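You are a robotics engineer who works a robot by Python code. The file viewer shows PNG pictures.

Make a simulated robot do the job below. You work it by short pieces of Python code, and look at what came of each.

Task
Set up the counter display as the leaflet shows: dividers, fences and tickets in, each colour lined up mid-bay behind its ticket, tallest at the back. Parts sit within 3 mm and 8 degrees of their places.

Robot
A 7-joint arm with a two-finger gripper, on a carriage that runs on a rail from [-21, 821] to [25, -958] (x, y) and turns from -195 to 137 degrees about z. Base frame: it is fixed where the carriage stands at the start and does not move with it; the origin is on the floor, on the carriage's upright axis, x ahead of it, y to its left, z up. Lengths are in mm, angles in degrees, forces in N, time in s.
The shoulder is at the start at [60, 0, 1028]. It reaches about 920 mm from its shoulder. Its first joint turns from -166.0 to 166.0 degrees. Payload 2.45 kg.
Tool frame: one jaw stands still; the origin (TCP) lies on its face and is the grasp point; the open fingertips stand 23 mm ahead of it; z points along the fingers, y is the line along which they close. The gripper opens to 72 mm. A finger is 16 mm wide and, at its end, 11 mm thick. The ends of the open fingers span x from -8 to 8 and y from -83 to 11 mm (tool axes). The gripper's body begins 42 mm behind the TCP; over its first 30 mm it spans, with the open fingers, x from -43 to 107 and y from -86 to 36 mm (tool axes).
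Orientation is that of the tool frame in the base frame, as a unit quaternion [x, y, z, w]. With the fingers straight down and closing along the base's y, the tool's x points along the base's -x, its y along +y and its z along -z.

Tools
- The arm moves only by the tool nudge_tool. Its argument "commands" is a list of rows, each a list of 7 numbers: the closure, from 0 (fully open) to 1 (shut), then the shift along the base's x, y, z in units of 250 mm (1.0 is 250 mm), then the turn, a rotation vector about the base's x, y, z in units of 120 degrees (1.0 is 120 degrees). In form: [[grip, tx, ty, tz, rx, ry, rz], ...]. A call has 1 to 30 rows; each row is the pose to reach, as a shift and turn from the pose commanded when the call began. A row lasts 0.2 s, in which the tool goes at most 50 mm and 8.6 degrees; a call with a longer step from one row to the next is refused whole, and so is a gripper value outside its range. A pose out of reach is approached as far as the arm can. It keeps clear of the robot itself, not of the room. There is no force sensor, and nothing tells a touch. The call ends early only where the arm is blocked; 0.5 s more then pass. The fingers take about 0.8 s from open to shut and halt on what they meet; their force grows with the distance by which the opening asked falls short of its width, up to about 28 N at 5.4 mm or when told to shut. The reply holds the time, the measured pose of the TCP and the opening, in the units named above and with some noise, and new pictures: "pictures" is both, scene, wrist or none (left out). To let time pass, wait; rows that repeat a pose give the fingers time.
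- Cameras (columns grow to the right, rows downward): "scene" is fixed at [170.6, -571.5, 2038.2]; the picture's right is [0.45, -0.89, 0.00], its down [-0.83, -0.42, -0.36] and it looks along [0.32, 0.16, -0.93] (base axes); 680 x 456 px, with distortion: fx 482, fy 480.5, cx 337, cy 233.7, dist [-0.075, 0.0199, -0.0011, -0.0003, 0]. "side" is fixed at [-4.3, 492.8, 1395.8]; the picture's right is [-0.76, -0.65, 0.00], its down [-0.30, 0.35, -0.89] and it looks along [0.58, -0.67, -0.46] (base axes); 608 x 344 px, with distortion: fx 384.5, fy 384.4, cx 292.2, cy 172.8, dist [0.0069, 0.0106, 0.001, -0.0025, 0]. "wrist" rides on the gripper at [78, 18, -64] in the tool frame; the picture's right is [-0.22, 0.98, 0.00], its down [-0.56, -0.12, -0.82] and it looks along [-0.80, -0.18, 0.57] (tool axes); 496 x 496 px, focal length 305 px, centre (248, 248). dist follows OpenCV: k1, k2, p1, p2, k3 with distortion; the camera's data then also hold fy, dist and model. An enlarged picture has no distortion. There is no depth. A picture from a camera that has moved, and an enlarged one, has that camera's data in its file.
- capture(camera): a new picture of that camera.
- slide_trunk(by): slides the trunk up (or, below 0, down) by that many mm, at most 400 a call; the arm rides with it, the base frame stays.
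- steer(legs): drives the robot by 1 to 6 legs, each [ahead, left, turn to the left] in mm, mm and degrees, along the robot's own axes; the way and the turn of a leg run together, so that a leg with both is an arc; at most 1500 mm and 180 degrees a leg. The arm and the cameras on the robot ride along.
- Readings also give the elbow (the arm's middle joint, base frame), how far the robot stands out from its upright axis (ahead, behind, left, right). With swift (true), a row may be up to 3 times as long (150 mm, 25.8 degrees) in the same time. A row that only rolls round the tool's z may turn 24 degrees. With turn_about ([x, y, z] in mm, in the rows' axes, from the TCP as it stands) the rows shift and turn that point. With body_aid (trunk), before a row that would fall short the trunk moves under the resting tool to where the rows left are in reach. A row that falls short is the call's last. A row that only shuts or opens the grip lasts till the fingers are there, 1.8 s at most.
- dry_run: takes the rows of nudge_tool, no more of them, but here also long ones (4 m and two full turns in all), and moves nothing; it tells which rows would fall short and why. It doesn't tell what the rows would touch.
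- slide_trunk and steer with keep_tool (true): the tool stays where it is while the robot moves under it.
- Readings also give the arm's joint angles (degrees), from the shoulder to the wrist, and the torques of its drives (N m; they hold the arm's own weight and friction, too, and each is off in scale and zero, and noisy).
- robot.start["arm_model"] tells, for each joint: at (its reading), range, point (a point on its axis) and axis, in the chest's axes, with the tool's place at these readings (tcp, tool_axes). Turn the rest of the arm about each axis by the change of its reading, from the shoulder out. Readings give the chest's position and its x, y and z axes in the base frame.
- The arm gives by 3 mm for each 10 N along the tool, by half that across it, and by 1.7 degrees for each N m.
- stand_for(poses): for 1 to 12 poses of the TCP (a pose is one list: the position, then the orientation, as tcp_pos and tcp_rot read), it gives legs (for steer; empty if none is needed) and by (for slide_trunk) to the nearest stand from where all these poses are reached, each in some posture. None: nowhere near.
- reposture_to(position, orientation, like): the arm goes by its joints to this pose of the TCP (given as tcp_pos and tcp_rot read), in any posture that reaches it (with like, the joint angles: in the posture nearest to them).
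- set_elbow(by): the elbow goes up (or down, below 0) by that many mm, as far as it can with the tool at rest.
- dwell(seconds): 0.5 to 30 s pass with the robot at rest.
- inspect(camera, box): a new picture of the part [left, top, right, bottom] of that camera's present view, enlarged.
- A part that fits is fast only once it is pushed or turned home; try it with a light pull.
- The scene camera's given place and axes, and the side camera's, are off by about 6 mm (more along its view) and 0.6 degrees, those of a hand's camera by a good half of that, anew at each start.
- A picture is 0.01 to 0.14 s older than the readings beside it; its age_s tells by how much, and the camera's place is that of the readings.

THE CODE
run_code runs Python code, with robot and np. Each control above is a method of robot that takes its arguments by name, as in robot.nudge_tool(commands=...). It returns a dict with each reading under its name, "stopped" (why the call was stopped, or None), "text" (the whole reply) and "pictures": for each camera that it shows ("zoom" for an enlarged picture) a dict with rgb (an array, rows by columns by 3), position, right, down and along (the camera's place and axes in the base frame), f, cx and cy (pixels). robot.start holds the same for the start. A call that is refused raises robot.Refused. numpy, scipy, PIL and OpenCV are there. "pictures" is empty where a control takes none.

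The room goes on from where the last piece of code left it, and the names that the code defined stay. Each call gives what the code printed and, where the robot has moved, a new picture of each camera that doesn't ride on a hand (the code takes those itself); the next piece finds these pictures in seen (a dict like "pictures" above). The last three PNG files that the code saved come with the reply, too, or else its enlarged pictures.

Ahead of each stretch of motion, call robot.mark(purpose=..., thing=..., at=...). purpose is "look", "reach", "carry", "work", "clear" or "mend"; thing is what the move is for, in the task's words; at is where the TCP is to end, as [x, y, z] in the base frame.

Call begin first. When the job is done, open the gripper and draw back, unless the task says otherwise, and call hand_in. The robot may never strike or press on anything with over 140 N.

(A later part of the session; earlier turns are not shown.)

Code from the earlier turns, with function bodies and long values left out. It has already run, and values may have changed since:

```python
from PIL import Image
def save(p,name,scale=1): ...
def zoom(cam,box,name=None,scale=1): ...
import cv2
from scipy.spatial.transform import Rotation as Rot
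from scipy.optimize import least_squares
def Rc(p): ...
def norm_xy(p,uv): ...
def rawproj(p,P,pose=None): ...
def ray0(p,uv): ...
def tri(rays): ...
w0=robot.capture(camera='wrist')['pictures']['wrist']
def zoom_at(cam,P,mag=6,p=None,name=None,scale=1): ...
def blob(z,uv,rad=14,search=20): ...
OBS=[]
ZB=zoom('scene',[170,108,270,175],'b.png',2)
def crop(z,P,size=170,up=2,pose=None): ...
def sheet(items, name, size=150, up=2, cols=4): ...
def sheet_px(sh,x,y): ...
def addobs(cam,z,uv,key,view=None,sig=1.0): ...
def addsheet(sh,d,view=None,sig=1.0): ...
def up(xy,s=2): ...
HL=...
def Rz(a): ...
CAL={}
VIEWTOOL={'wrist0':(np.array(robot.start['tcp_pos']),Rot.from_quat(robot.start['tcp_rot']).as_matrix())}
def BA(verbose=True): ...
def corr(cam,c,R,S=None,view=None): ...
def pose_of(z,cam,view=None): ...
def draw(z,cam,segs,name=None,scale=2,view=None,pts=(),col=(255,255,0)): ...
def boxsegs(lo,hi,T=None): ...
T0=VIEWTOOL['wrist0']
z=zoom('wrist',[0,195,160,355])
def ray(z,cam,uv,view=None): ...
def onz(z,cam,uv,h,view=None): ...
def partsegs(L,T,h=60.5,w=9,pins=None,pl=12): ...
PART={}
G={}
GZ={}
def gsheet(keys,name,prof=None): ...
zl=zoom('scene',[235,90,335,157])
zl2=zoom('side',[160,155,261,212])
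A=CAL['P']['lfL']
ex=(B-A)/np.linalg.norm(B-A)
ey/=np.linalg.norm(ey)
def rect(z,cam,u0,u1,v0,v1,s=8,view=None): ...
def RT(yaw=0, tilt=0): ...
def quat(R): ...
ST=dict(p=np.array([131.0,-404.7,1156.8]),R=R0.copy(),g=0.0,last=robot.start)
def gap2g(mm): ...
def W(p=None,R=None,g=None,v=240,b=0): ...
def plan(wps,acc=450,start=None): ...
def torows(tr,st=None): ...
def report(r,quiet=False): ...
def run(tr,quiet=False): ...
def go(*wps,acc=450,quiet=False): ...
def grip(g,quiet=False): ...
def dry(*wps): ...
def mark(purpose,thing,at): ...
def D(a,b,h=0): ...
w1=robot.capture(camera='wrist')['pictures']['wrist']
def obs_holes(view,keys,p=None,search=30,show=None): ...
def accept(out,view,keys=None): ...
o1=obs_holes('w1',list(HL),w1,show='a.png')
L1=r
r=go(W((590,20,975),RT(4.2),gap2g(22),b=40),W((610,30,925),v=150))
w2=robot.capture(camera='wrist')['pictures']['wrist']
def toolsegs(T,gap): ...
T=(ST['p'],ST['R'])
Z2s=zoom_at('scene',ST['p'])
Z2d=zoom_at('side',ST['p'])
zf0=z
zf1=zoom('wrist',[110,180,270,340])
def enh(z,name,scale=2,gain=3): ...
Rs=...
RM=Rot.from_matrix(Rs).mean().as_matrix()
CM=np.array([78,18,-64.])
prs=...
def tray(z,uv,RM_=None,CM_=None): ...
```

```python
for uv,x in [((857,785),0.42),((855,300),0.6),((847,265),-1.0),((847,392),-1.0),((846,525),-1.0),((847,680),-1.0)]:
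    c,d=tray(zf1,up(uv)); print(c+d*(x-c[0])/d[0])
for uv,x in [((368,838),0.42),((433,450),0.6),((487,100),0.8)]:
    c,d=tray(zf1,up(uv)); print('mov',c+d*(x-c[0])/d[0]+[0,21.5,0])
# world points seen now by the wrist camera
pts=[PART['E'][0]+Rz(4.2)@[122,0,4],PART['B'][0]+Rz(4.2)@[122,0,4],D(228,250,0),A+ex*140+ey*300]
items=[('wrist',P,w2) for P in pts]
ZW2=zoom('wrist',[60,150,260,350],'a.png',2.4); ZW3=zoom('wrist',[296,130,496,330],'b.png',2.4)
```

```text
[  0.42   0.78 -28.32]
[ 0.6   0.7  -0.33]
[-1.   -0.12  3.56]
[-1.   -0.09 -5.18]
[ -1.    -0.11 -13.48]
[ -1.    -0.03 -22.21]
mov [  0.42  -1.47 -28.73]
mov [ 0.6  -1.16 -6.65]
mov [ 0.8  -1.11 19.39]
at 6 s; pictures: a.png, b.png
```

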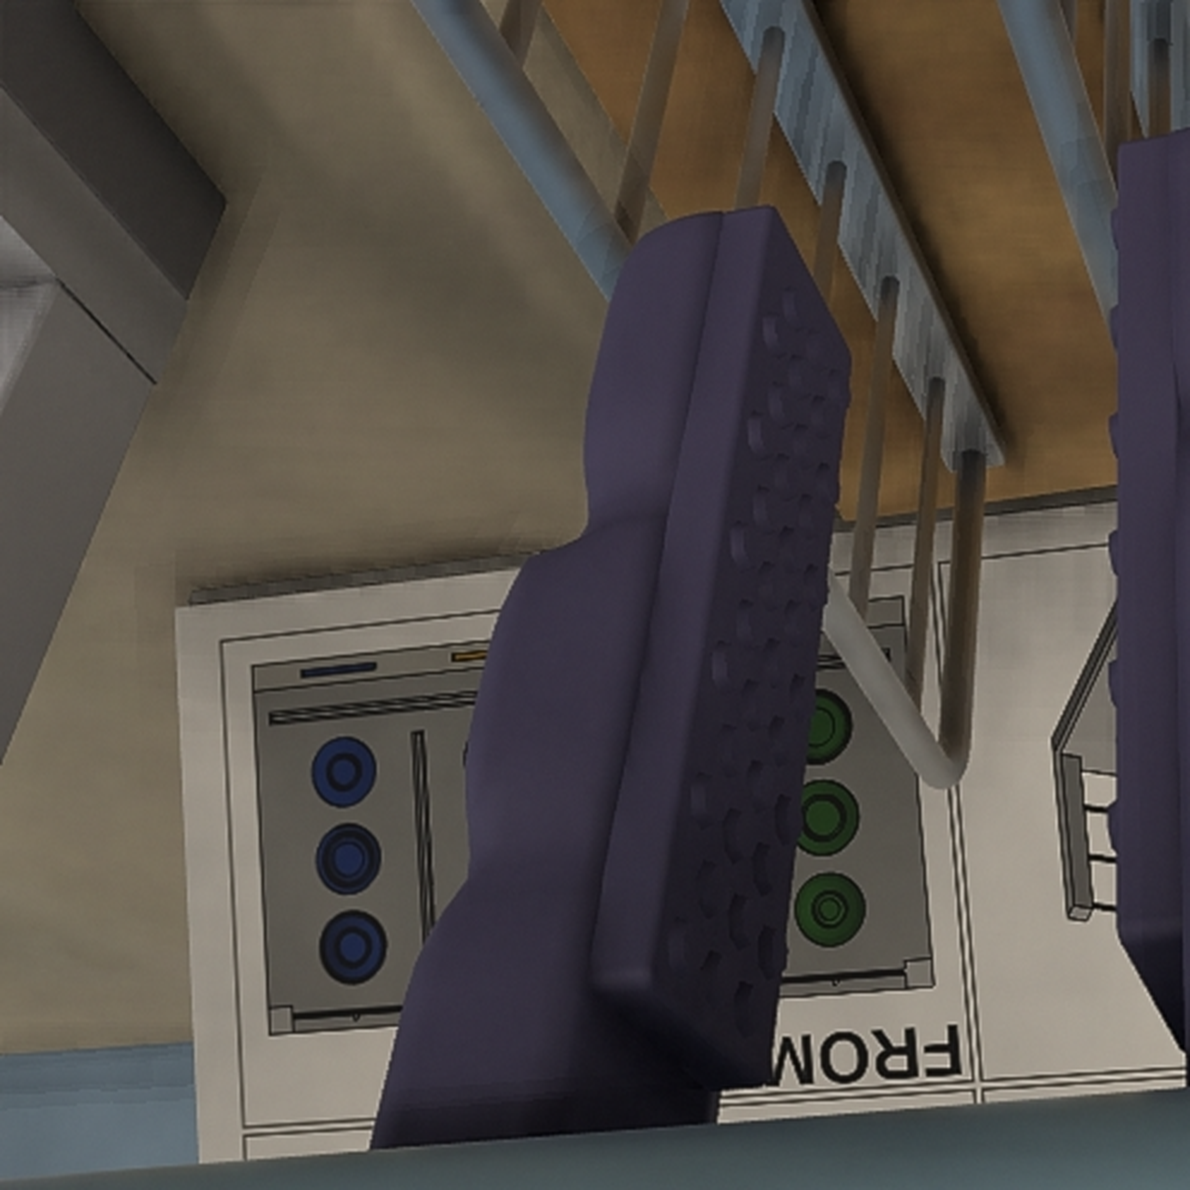

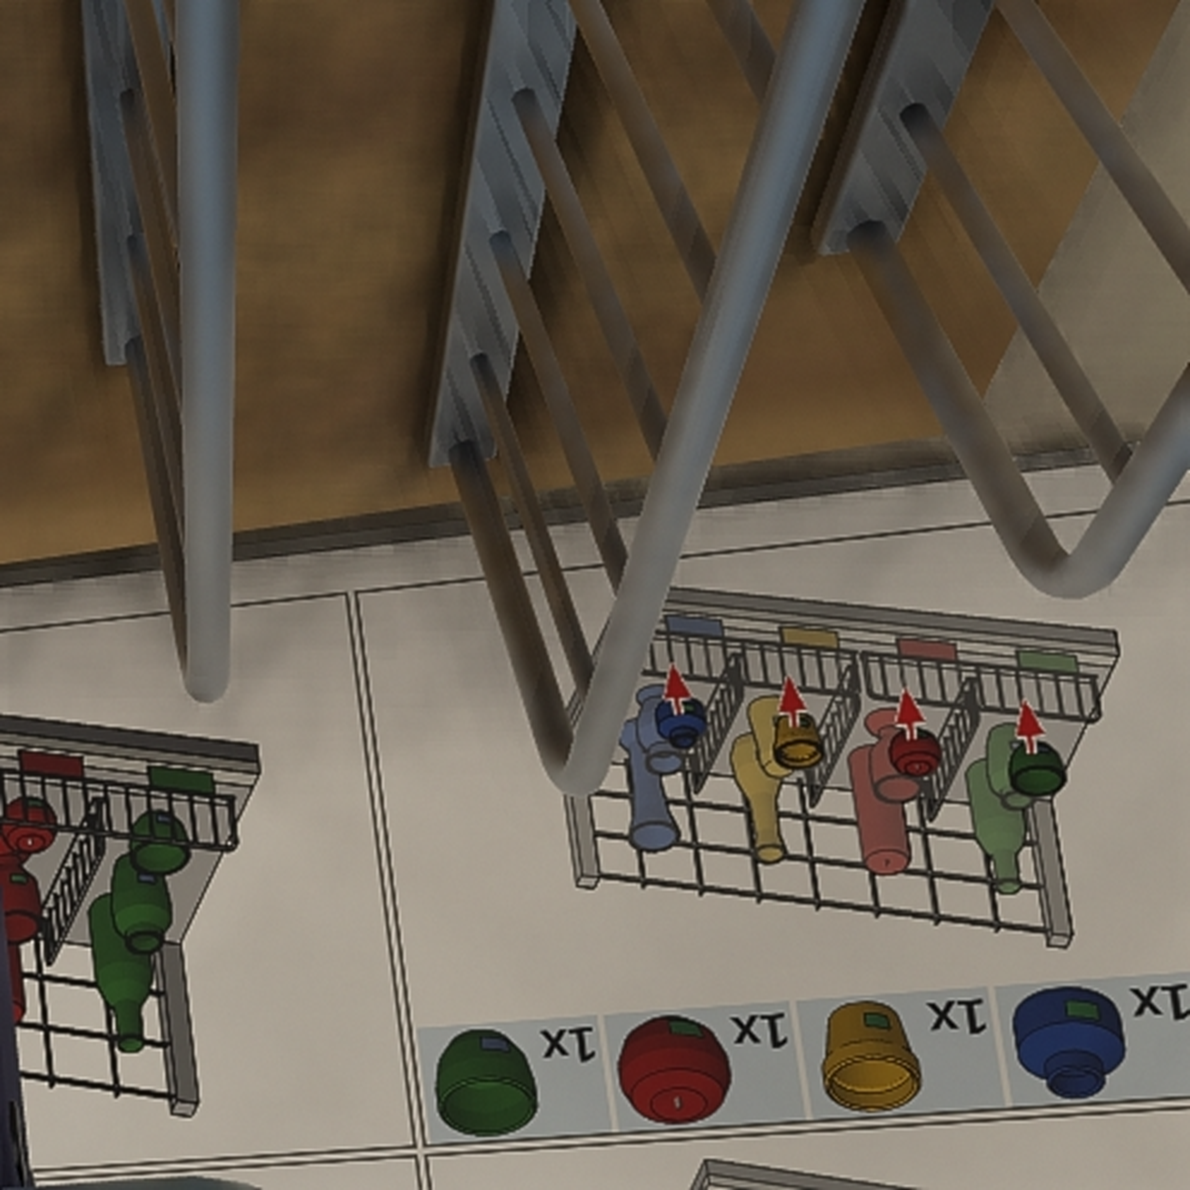

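```python
pp={'lb1':((344,772),(864,649),(819,381)),'lb2':((348,858),(875,587),(792,324)),'lb3':((352,947),(886,525),(767,266)),'lg3':((829,908),(521,381),(484,406)),'lg2':((823,817),(513,443),(512,467)),
'lBR':((270,1034),(968,496),(795,191)),'lBL':((933,987),(459,296),(401,380)),'lFR':((253,664),(919,758),(903,431)),'lfB':((175,607),(972,828),(963,452))}
for k,(a,b,c) in pp.items():
    addobs('wrist',ZW2,up(a,2.4)+0.5,k,'w2',1.2);addobs('scene',zl,up(b),k,None,0.7);addobs('side',zl2,up(c),k,None,0.7)
for k,z_,a,b in [('Ar',ZW3,(820,252),(400,270)),('Br',ZW3,(430,466),(629,226)),('Cr',ZW3,(107,363),(736,394)),('Er',ZW2,(953,470),(1135,412))]:
    addobs('wrist',z_,up(a,2.4)+0.5,k,'w2',2);addobs('scene',ZB,up(b),k,None,1.5)
def rd(r): return np.array(r['tcp_pos'],float),Rot.from_quat(r['tcp_rot']).as_matrix()
VIEWTOOL['w1']=rd(L1); VIEWTOOL['w2']=rd(ST['last'])
def rv(d): return Rot.from_rotvec(np.radians(d)).as_matrix()
def lg(R): return np.degrees(Rot.from_matrix(R).as_rotvec())
CMT=np.array([85.0,18.3,-66.5])
def BA(verbose=True):
    keys=sorted({o['key'] for o in OBS if o['key'] not in HL})
    keys=[k for k in keys if len({o['view'] for o in OBS if o['key']==k})>1]
    obs=[o for o in OBS if o['key'] in HL or o['key'] in keys]
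    views=sorted({o['view'] for o in obs if o['cam']=='wrist'}); nv=len(views)
    rep={o['view']:(o['c'],o['R']) for o in obs}
    P0=[]
    for k in keys:
        if k in CAL['P']: P0.append(CAL['P'][k]); continue
        rays=[]
        for o in obs:
            if o['key']==k:
                d=o['R']@np.r_[o['n'],1]; rays.append((o['c'],d/np.linalg.norm(d)))
        P0.append(tri(rays)[0])
    x0=np.r_[CAL['scene'],CAL['side'],CMT,0,0,0,CAL['disp'],np.zeros(6*nv),np.ravel(P0)]
    allk=list(HL)+keys; ki=np.array([allk.index(o['key']) for o in obs]); allv=['scene0','side0']+views; vi=np.array([allv.index(o['view']) for o in obs])
    nn=np.array([o['n'] for o in obs]); ww=np.array([{'scene':2870,'side':2300,'wrist':1500}[o['cam']]/o.get('sig',0.5) for o in obs])
    HLa=np.array([(a,b,0) for a,b in HL.values()],float)
    def unpack(x):
        S={'scene':x[0:6],'side':x[6:12],'wrist':x[12:18],'disp':x[18:23]}
        S['v']={v:x[23+6*i:29+6*i] for i,v in enumerate(views)}
        h=HLa.copy(); h[h[:,0]>0,0]+=x[22]
        S['Pa']=np.vstack([x[18:21]+h@Rz(x[21]).T,x[23+6*nv:].reshape(-1,3)]); S['P']=dict(zip(allk,S['Pa']))
        S['tool']={v:(VIEWTOOL[v][0]+S['v'][v][:3],rv(S['v'][v][3:])@VIEWTOOL[v][1]) for v in views}
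        S['CM']=x[12:15];S['RM']=RM@rv(x[15:18])
        S['pose']={c+'0':(rep[c+'0'][0]+rep[c+'0'][1]@S[c][:3],rep[c+'0'][1]@rv(S[c][3:])) for c in('scene','side')}
        for v,(p,R) in S['tool'].items(): S['pose'][v]=(p+R@S['CM'],R@S['RM'])
        return S
    def res(x,detail=False):
        S=unpack(x); C=np.array([S['pose'][v][0] for v in allv]);R=np.array([S['pose'][v][1] for v in allv])
        q=np.einsum('ni,nij->nj',S['Pa'][ki]-C[vi],R[vi]); r=(q[:,:2]/q[:,2:]-nn)*ww[:,None]
        if detail: return r
        r=[r.ravel()]
        for k in('scene','side'): r.append(S[k]/[5,5,10,.4,.4,.4])
        # mount: the pad must stay where it was seen
        r.append((S['RM'].T@S['CM']-RM.T@CMT)/[.15,.25,.5]); r.append(S['wrist'][3:]/.25)
        for v in views:
            r.append(S['v'][v]/[.6,.6,.6,.1,.1,.1]); p,Rt=S['tool'][v]
            r.append((p+Rt@CM-rep[v][0])/0.9); r.append(lg(Rt@RM@rep[v][1].T)/0.12)
        return np.concatenate(r)
    s=least_squares(res,x0,loss='soft_l1',f_scale=2.0,x_scale='jac')
    S=unpack(s.x); CAL.update(S)
    cov=np.linalg.inv(s.jac.T@s.jac); sd=np.sqrt(np.diag(cov))
    if verbose:
        for i,k in enumerate(('scene','side','wrist')): print(k,S[k],'sd',sd[6*i:6*i+6])
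        print('disp',S['disp'],'sd',sd[18:23]); 
        for v in views: p,Rt=S['tool'][v]; print(v,'vis-read',S['v'][v],'vis-camread',p+Rt@CM-rep[v][0],lg(Rt@RM@rep[v][1].T))
        rr=res(s.x,True); print('rms',np.sqrt(np.mean(np.square(rr))))
        for o,r in zip(obs,rr):
            if np.abs(r).max()>2.5: print('  ',o['view'],o['key'],r)
    return S
def pose_of(z,cam,view=None):
    if cam!='wrist': return CAL['pose'][cam+'0']
    if isinstance(view,tuple): p,R=view
    elif view in CAL['pose']: return CAL['pose'][view]
    else: p,R=rd(ST['last'])
    return p+R@CAL['CM'],R@CAL['RM']
S=BA()
for k in['Af','Bf','Cf','Df','Ef','Ar','Br','Cr','Er','rFL','rFLb']: print(k,S['P'][k])
```

```text
scene [ 3.24  0.39 -6.86 -0.62 -0.11  0.34] sd [2.07 1.79 0.84 0.08 0.09 0.07]
side [ 3.78  0.7  -4.33  0.06  0.19  0.1 ] sd [1.38 1.06 0.92 0.05 0.07 0.05]
wrist [ 84.84  18.68 -66.54   0.04  -0.21   0.09] sd [0.43 0.23 0.37 0.07 0.08 0.07]
disp [ 450.65 -376.61  834.22    1.56    3.99] sd [0.59 0.53 0.58 0.07 0.1 ]
w1 vis-read [-0.37 -0.92  0.28  0.02 -0.01 -0.04] vis-camread [ 0.21  1.31 -0.48] [-0.01  0.07 -0.02]
w2 vis-read [-0.39 -0.26 -0.5  -0.02 -0.02  0.08] vis-camread [1.24 2.02 0.97] [ 0.05 -0.01 -0.01]
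wrist0 vis-read [ 0.1  -0.14 -0.39  0.01  0.   -0.03] vis-camread [0.28 0.29 0.96] [-0.02 -0.08  0.04]
rms 0.28015176146134113
Af [504.85 140.33 821.31]
Bf [478.7   96.44 821.2 ]
Cf [510.59  56.43 821.32]
Df [513.39  14.75 821.2 ]
Ef [487.24 -29.26 821.26]
Ar [688.79 147.82 822.73]
Br [721.51 108.69 822.07]
Cr [695.04  64.76 822.26]
Er [730.36 -16.31 821.76]
rFL [460.61 162.57 817.25]
rFLb [460.76 162.88 800.52]
at 6 s; pictures: none, as the robot has not moved
```

```python
RZ=817.25
for k,L in zip('ABCDE',(185,243.7,185,185,243.7)):
    f=CAL['P'][k+'f']; yaw=4.07
    PART[k]=(np.r_[f[:2],RZ]+Rz(yaw)@[L/2-0.3,0,0],Rz(yaw),L); print(k,PART[k][0])
def partsegs(L,T,h=60.7,w=9,pins=None,pl=12):
    s=boxsegs((-L/2,-w/2,0),(L/2,w/2,4))
    e=L/2-2.5
    s.append(np.array([(-e,0,4),(-e,0,h-8),(-e+2.3,0,h-2.3),(-e+8,0,h),(e-8,0,h),(e-2.3,0,h-2.3),(e,0,h-8),(e,0,4)]))
    if pins: s+=[np.array([(x,0,0),(x,0,-pl)]) for x in(-pins,pins)]
    return [k@T[1].T+T[0] for k in s]
def toolsegs(T,gap): return boxsegs((-8,1,-31),(8,11,23),T)+boxsegs((-8,-gap-11,-31),(8,-gap-1,23),T)
segs=sum([partsegs(p[2],p) for p in PART.values()],[])+toolsegs(CAL['tool']['w2'],21.5)
draw(w2,'wrist',segs,'a.png',2.4,view='w2');draw(Z2s,'scene',segs,'b.png');draw(Z2d,'side',segs,'c.png');
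print(CAL['tool']['w2'][0]-ST['p'],lg(CAL['tool']['w2'][1]@ST['R'].T))
```

```text
A [596.81 146.87 817.25]
B [599.94 105.07 817.25]
C [602.56  62.97 817.25]
D [605.35  21.3  817.25]
E [608.49 -20.63 817.25]
[ 0.61 -1.86 -1.5 ] [-0.12 -0.37 -0.22]
at 6 s; pictures: a.png, b.png, c.png
```

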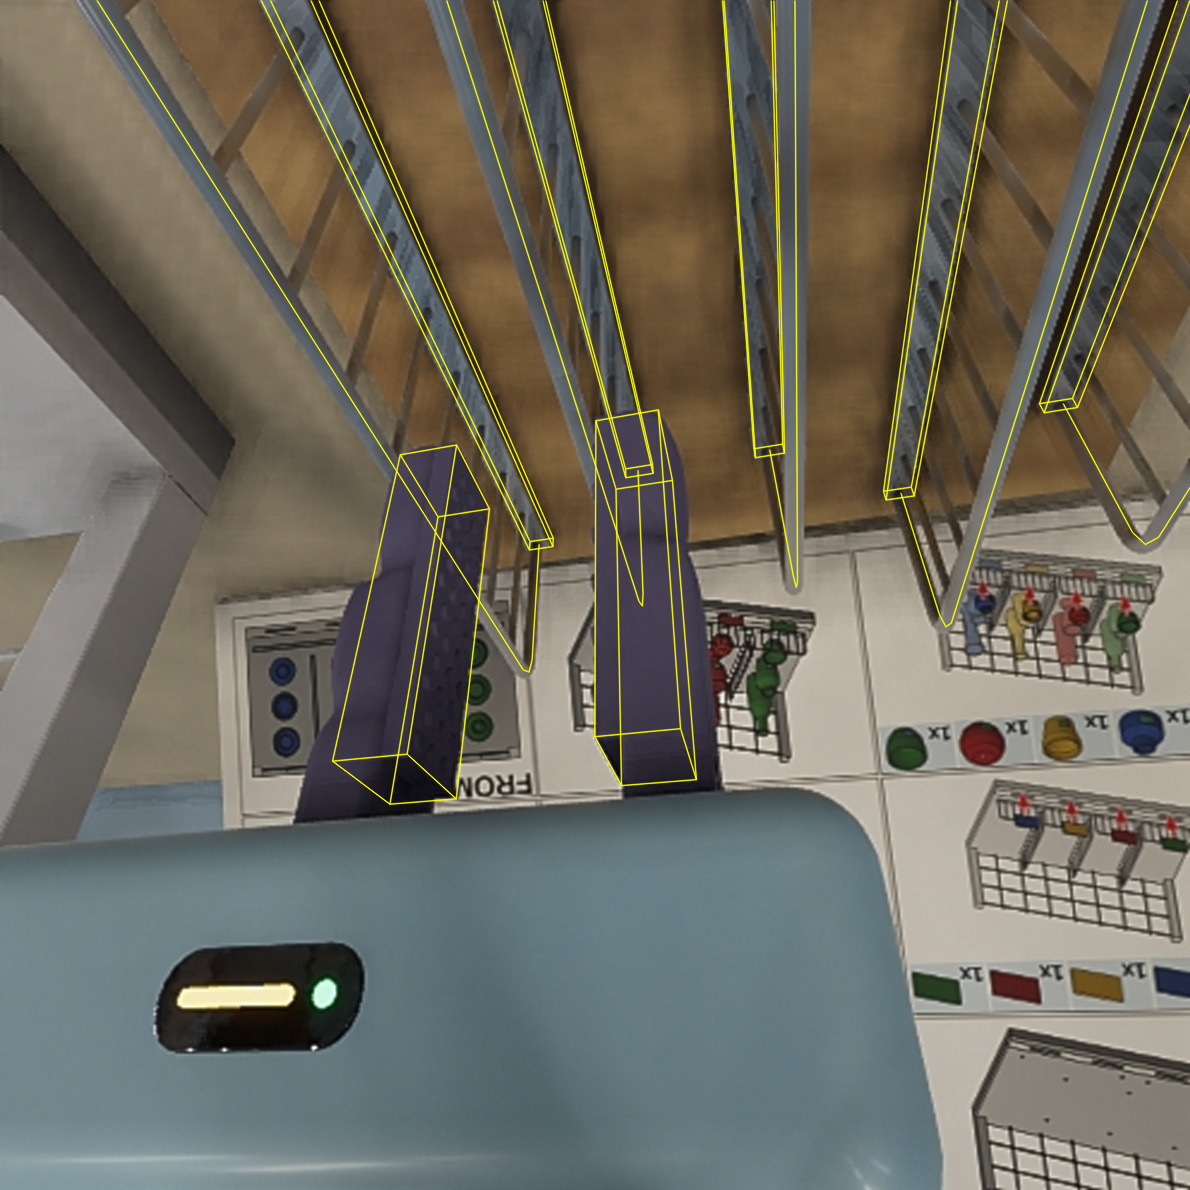

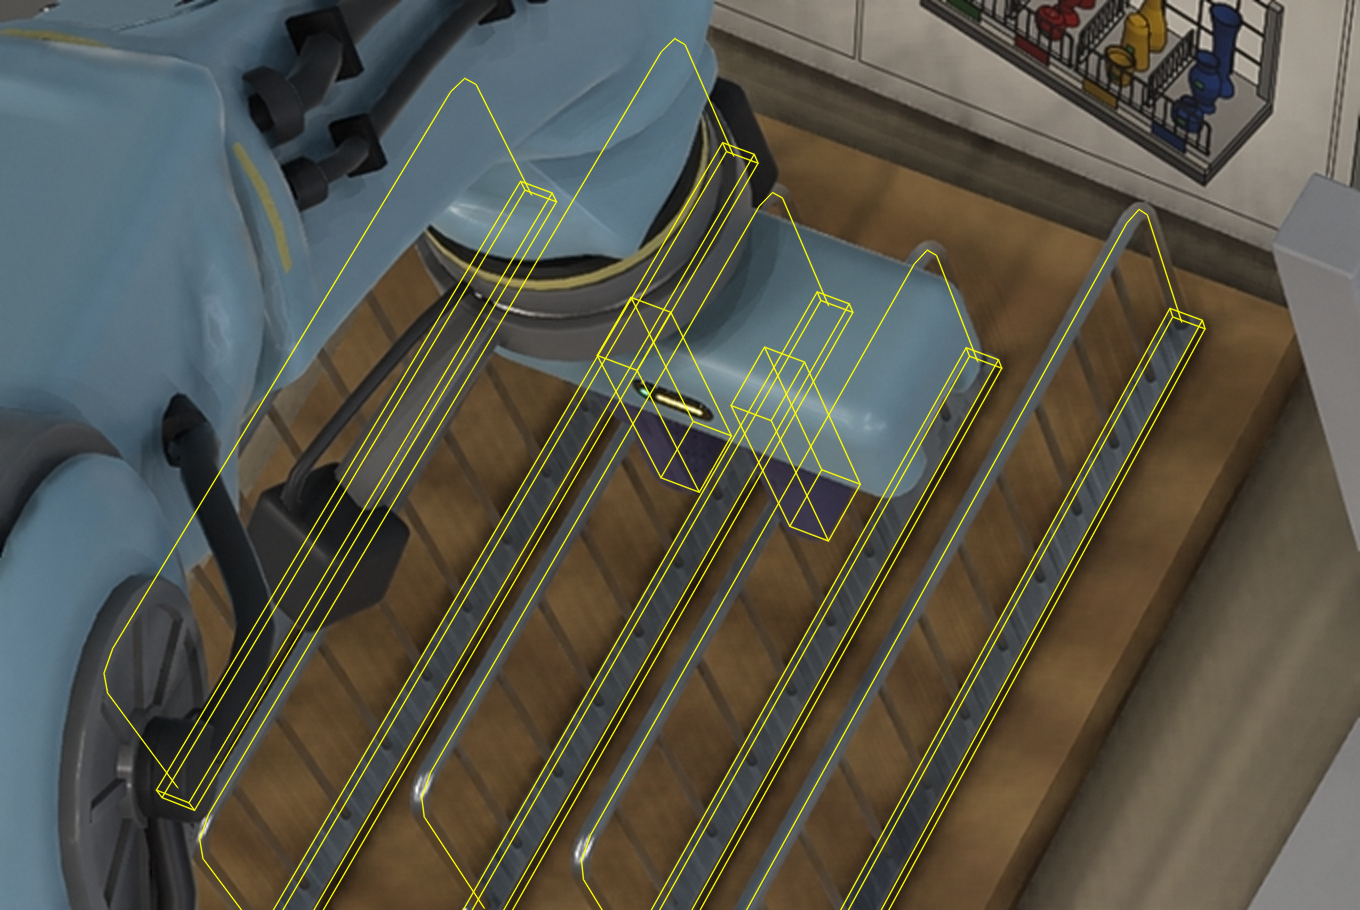

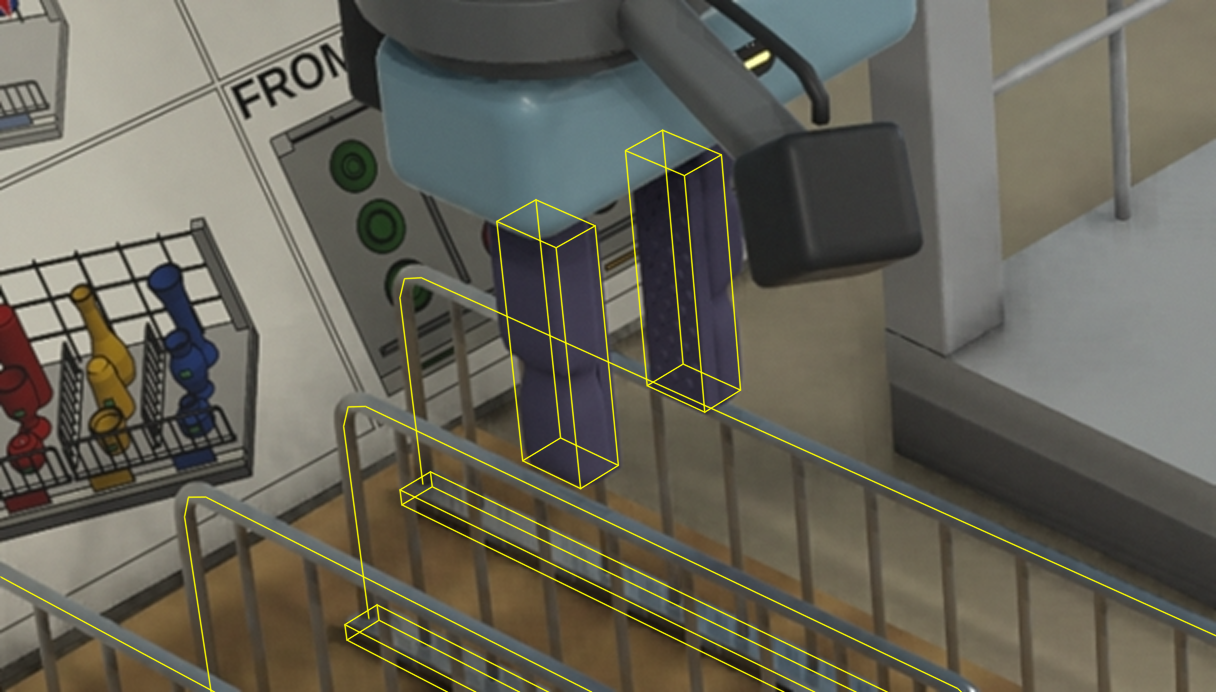

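```python
HR=62.0
OFF=dict(p=CAL['tool']['w2'][0]-ST['p'],r=lg(CAL['tool']['w2'][1]@ST['R'].T))
def C(p,R=None,**k):  # waypoint given as the true pose wanted
    return W(np.array(p,float)-OFF['p'],None if R is None else rv(-OFF['r'])@R,**k)
def pp_(k,v): return PART[k][0]+PART[k][1]@np.array(v,float)
mark('reach','divider',pp_('D',(0,1.8,HR)))
r=go(C(pp_('D',(0,5,HR+22)),RT(4.07),v=120,b=10),C(pp_('D',(0,4.5,HR+2)),g=gap2g(16),v=80,b=2),C(pp_('D',(0,1.9,HR)),g=gap2g(12),v=30))
r=grip(1.0)
w3=robot.capture(camera='wrist')['pictures']['wrist']
segs=sum([partsegs(p[2],p,h=HR) for p in PART.values()],[])+toolsegs(rd(r),r['finger_gap'])
draw(w3,'wrist',segs,'a.png',2.4);draw(zoom_at('scene',ST['p']-[0,0,20]),'scene',segs,'b.png');draw(zoom_at('side',ST['p']-[0,0,20],mag=5),'side',segs,'c.png');
```

```text
t 7.5 cmd [604.61  25.06 880.75] err [ 0.79 -1.46 -0.85] rot [-0.01 -0.13 -0.17] gap 11.8 stop None 
  q [-15.5, 47.8, 6.4, 89.4, -19.9, 50.4, 7.3] tau [0.22, -26.86, 1.14, -6.42, 0.08, 0.03, -0.05] elbow [377.7, -78.9, 1269.3]
t 8.8 cmd [604.61  25.06 880.75] err [ 0.59 -1.56 -0.85] rot [-0.13 -0.14 -0.28] gap 4.2 stop None 
  q [-15.6, 47.8, 6.3, 89.5, -20.0, 50.4, 7.5] tau [-0.93, -26.92, 1.5, -6.09, 0.22, 0.05, -0.01] elbow [375.5, -75.6, 1273.5]
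at 9 s; pictures: scene, side, a.png, b.png, c.png
```

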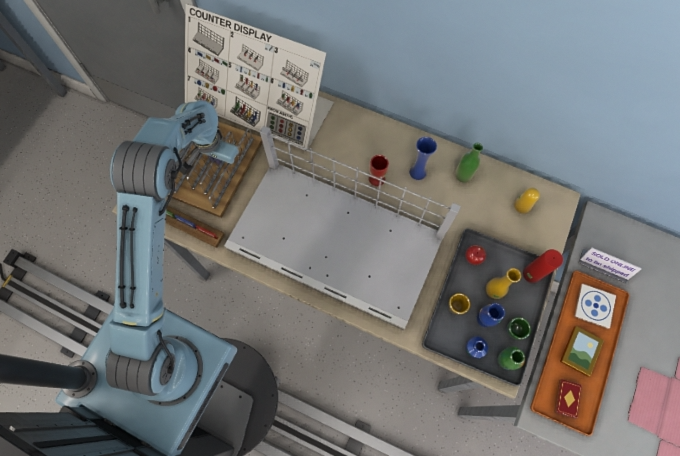

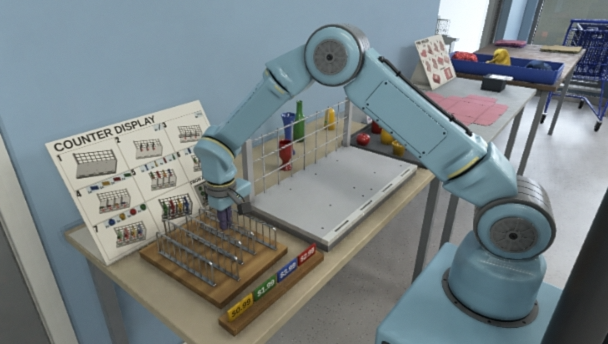

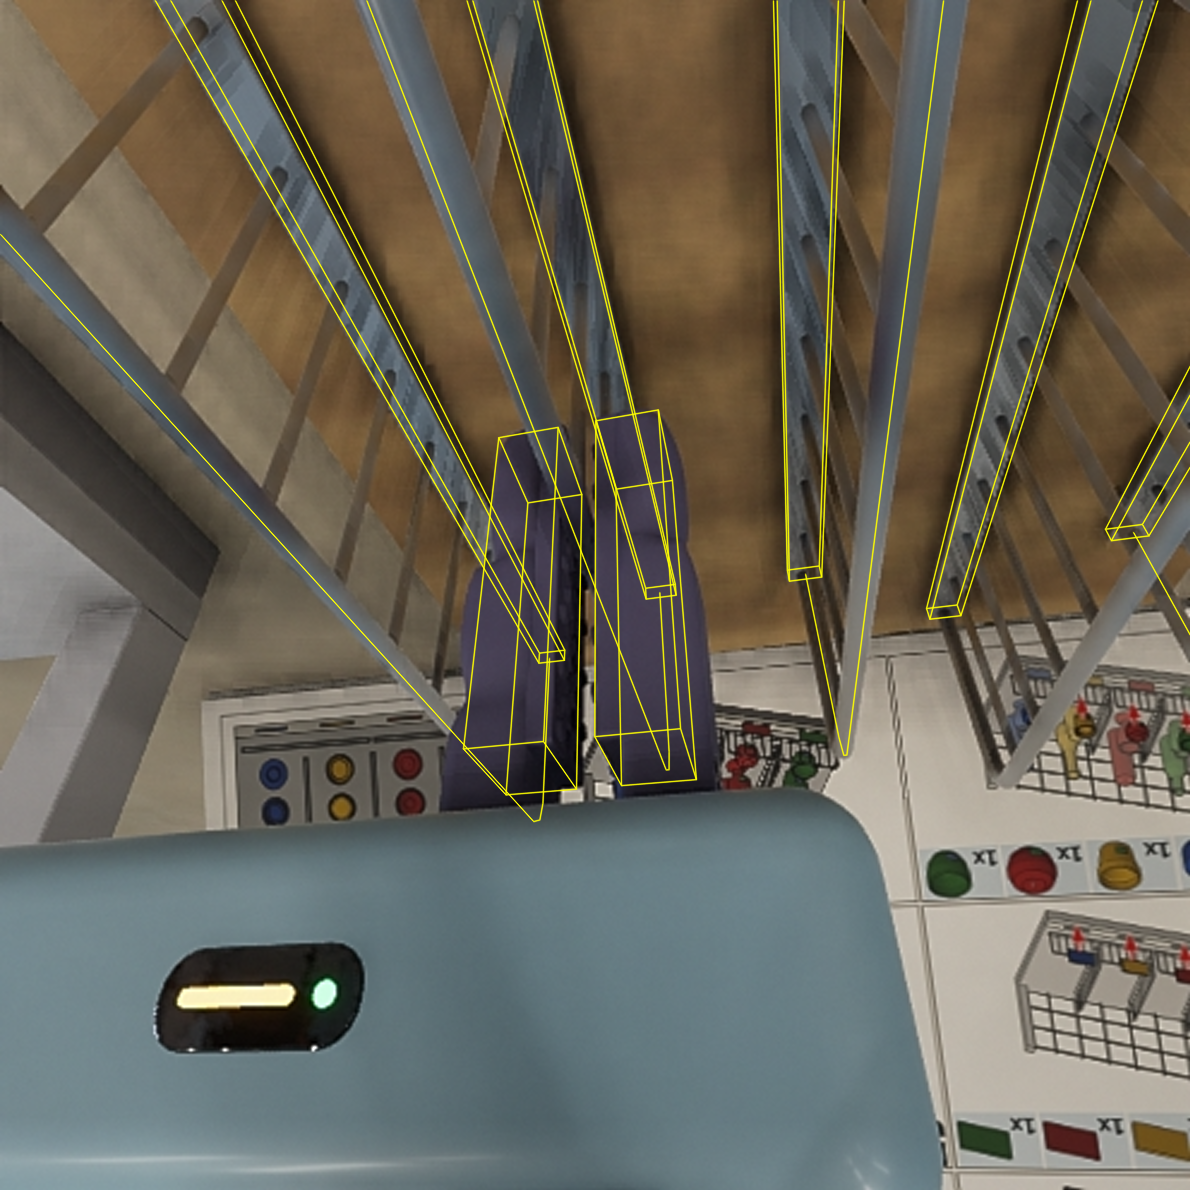

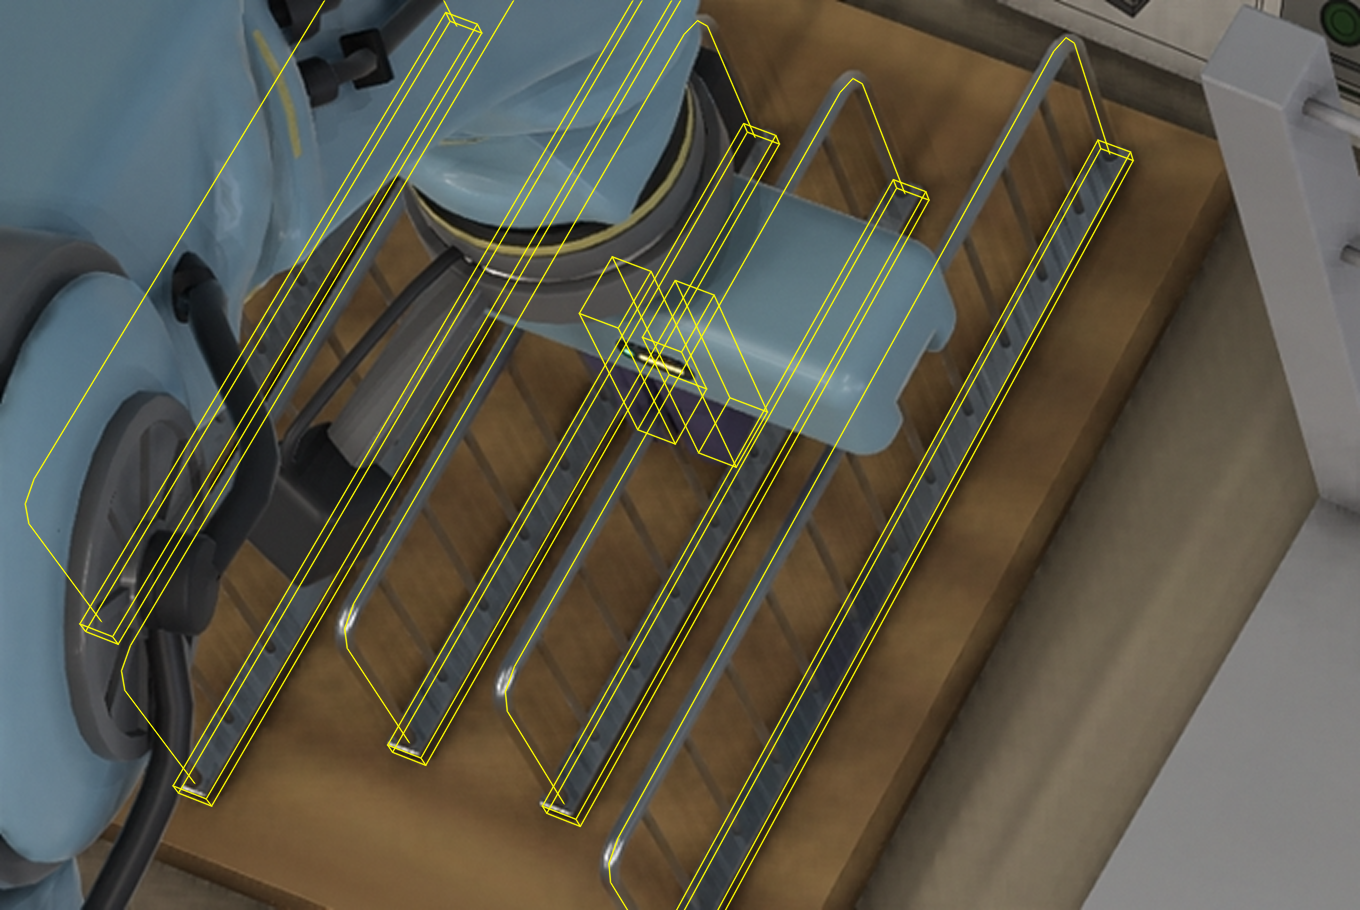

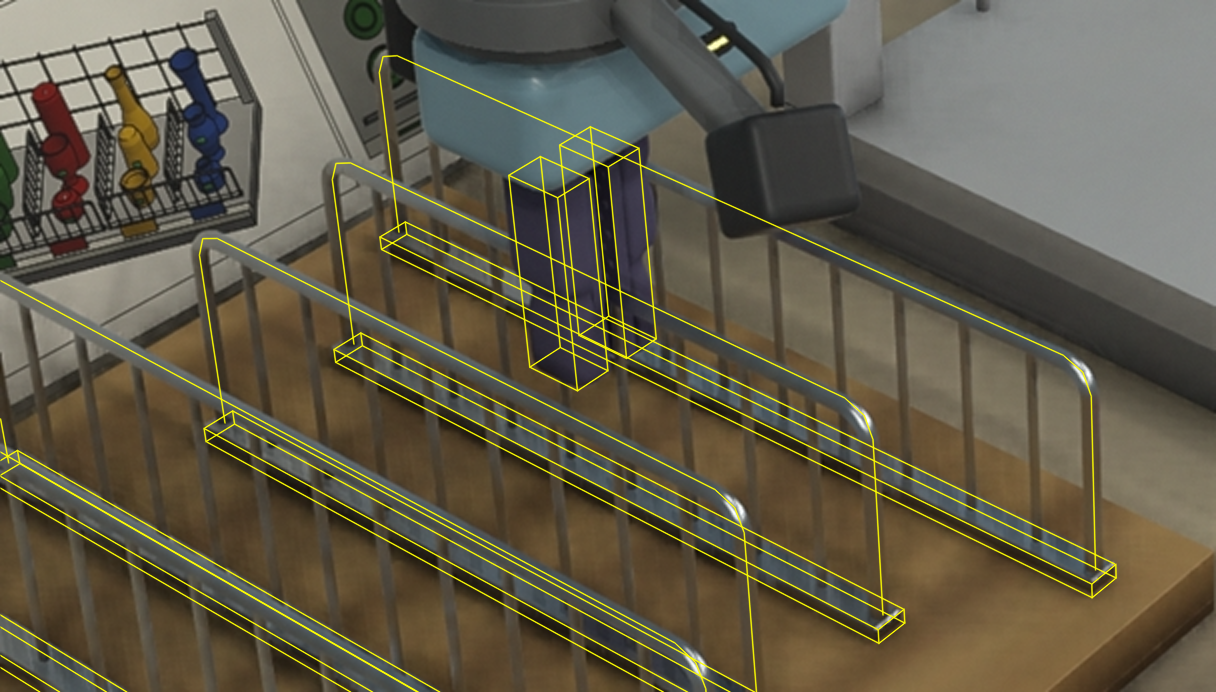

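```python
mark('carry','divider',ST['p']+[0,0,45])
p0=ST['p'].copy()
r=go(W(p0+[0,0,16],v=45),W(p0+[0,0,45],v=120))
T=(PART['D'][0]+[0,0,45],PART['D'][1])
Z4s=zoom_at('scene',T[0],mag=5.5);Z4d=zoom_at('side',T[0]+[0,0,20],mag=4.3)
save(Z4s,'b.png',2);save(Z4d,'c.png',2)
w4=robot.capture(camera='wrist')['pictures']['wrist'];save(w4,'a.png',2)
```

```text
t 10.1 cmd [604.61  25.06 925.75] err [-0.61  1.34 -0.15] rot [-0.01 -0.13 -0.17] gap 4.2 stop None 
  q [-15.6, 43.8, 6.6, 88.3, -20.9, 56.6, 5.1] tau [0.29, -26.42, 0.63, -7.55, -0.02, -0.05, -0.09] elbow [359.7, -82.0, 1294.2]
at 10 s; pictures: scene, side, b.png, c.png, a.png
```

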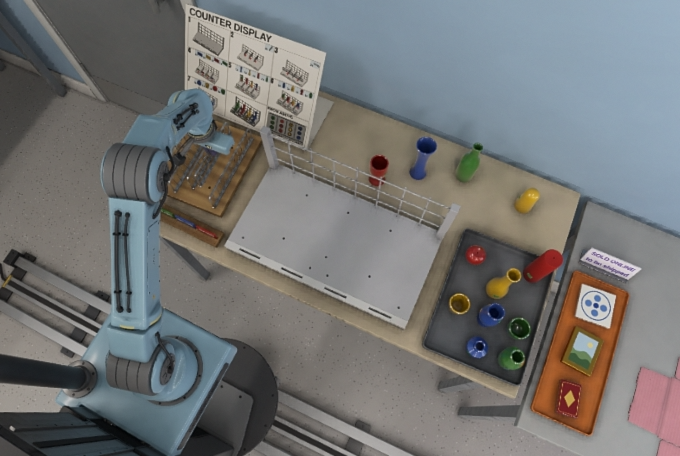

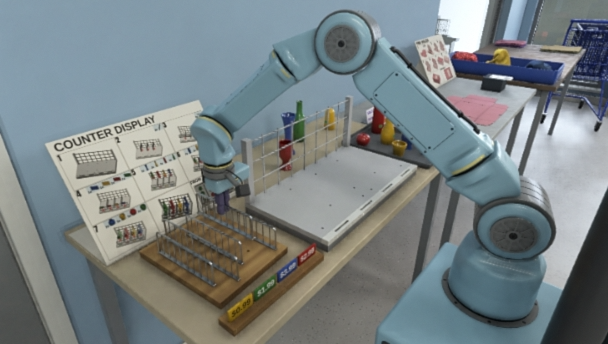

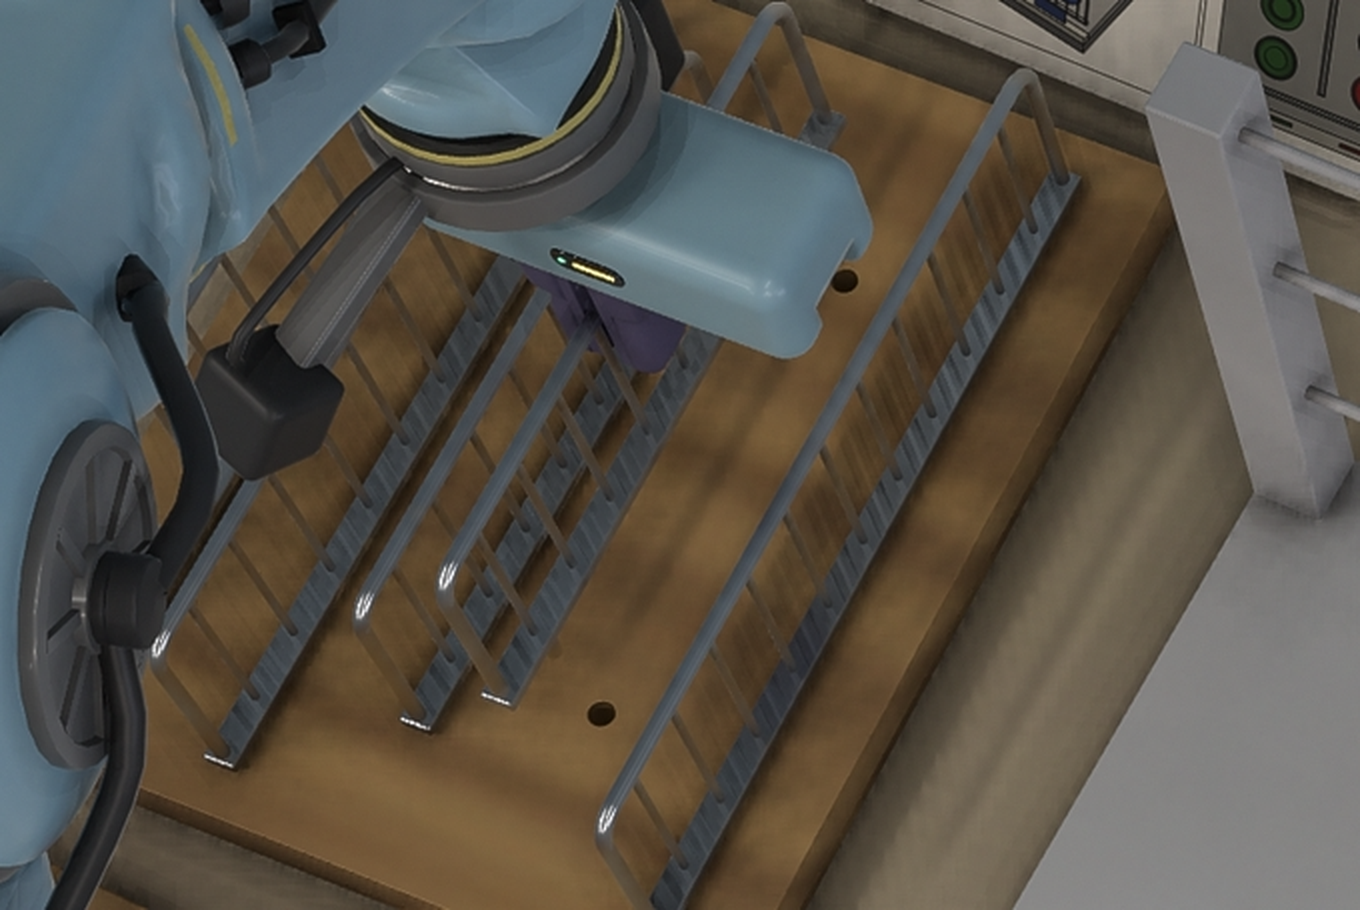

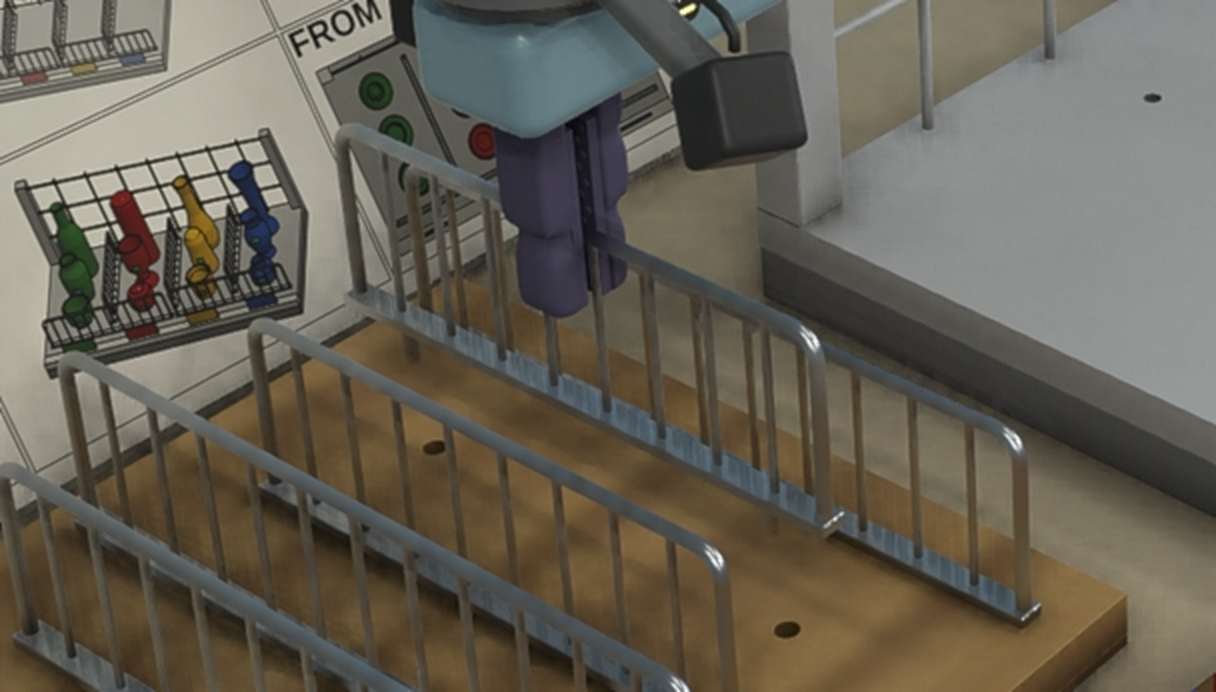

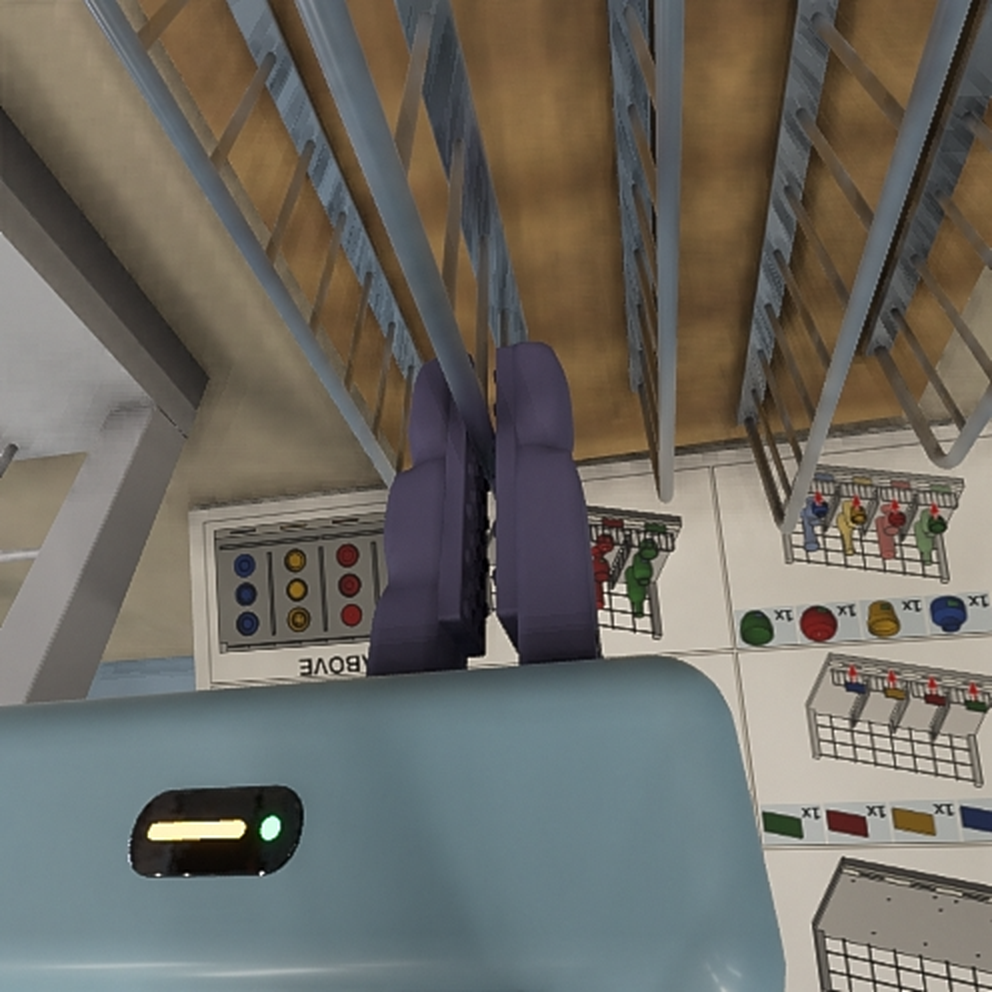

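```python
OFF['p']=np.array([0.2,-0.9,-0.6]); OFF['r']=np.array([-0.05,-0.2,-0.2])
YD=CAL['disp'][3]
tgt=D(114,-125+2.1,HR+22)
mark('carry','divider',tgt)
p0=ST['p'].copy()
r=go(W([p0[0],p0[1],980],b=25),W([535,-80,980],RT(YD),b=50),C(D(98,-110,HR+60),RT(YD),b=25),C(tgt,RT(YD),v=100))
T5=(D(114,-125,22),Rz(YD))
Z5s=zoom_at('scene',T5[0]+[0,0,10],mag=5);Z5d=zoom_at('side',T5[0]+[0,0,20],mag=6)
save(Z5s,'b.png',2);save(Z5d,'c.png',2)
w5=robot.capture(camera='wrist')['pictures']['wrist'];save(w5,'a.png',2)
```

```text
t 13.9 cmd [ 567.75 -495.46  918.82] err [-0.15 -0.04  0.28] rot [ 0.18 -0.2   0.19] gap 4.2 stop None 
  q [36.0, 47.3, 5.0, 82.0, -20.4, 59.6, -47.7] tau [0.02, -28.36, 0.62, -7.56, 0.05, -0.15, -0.02] elbow [328.6, -354.9, 1277.2]
at 14 s; pictures: scene, side, b.png, c.png, a.png
```

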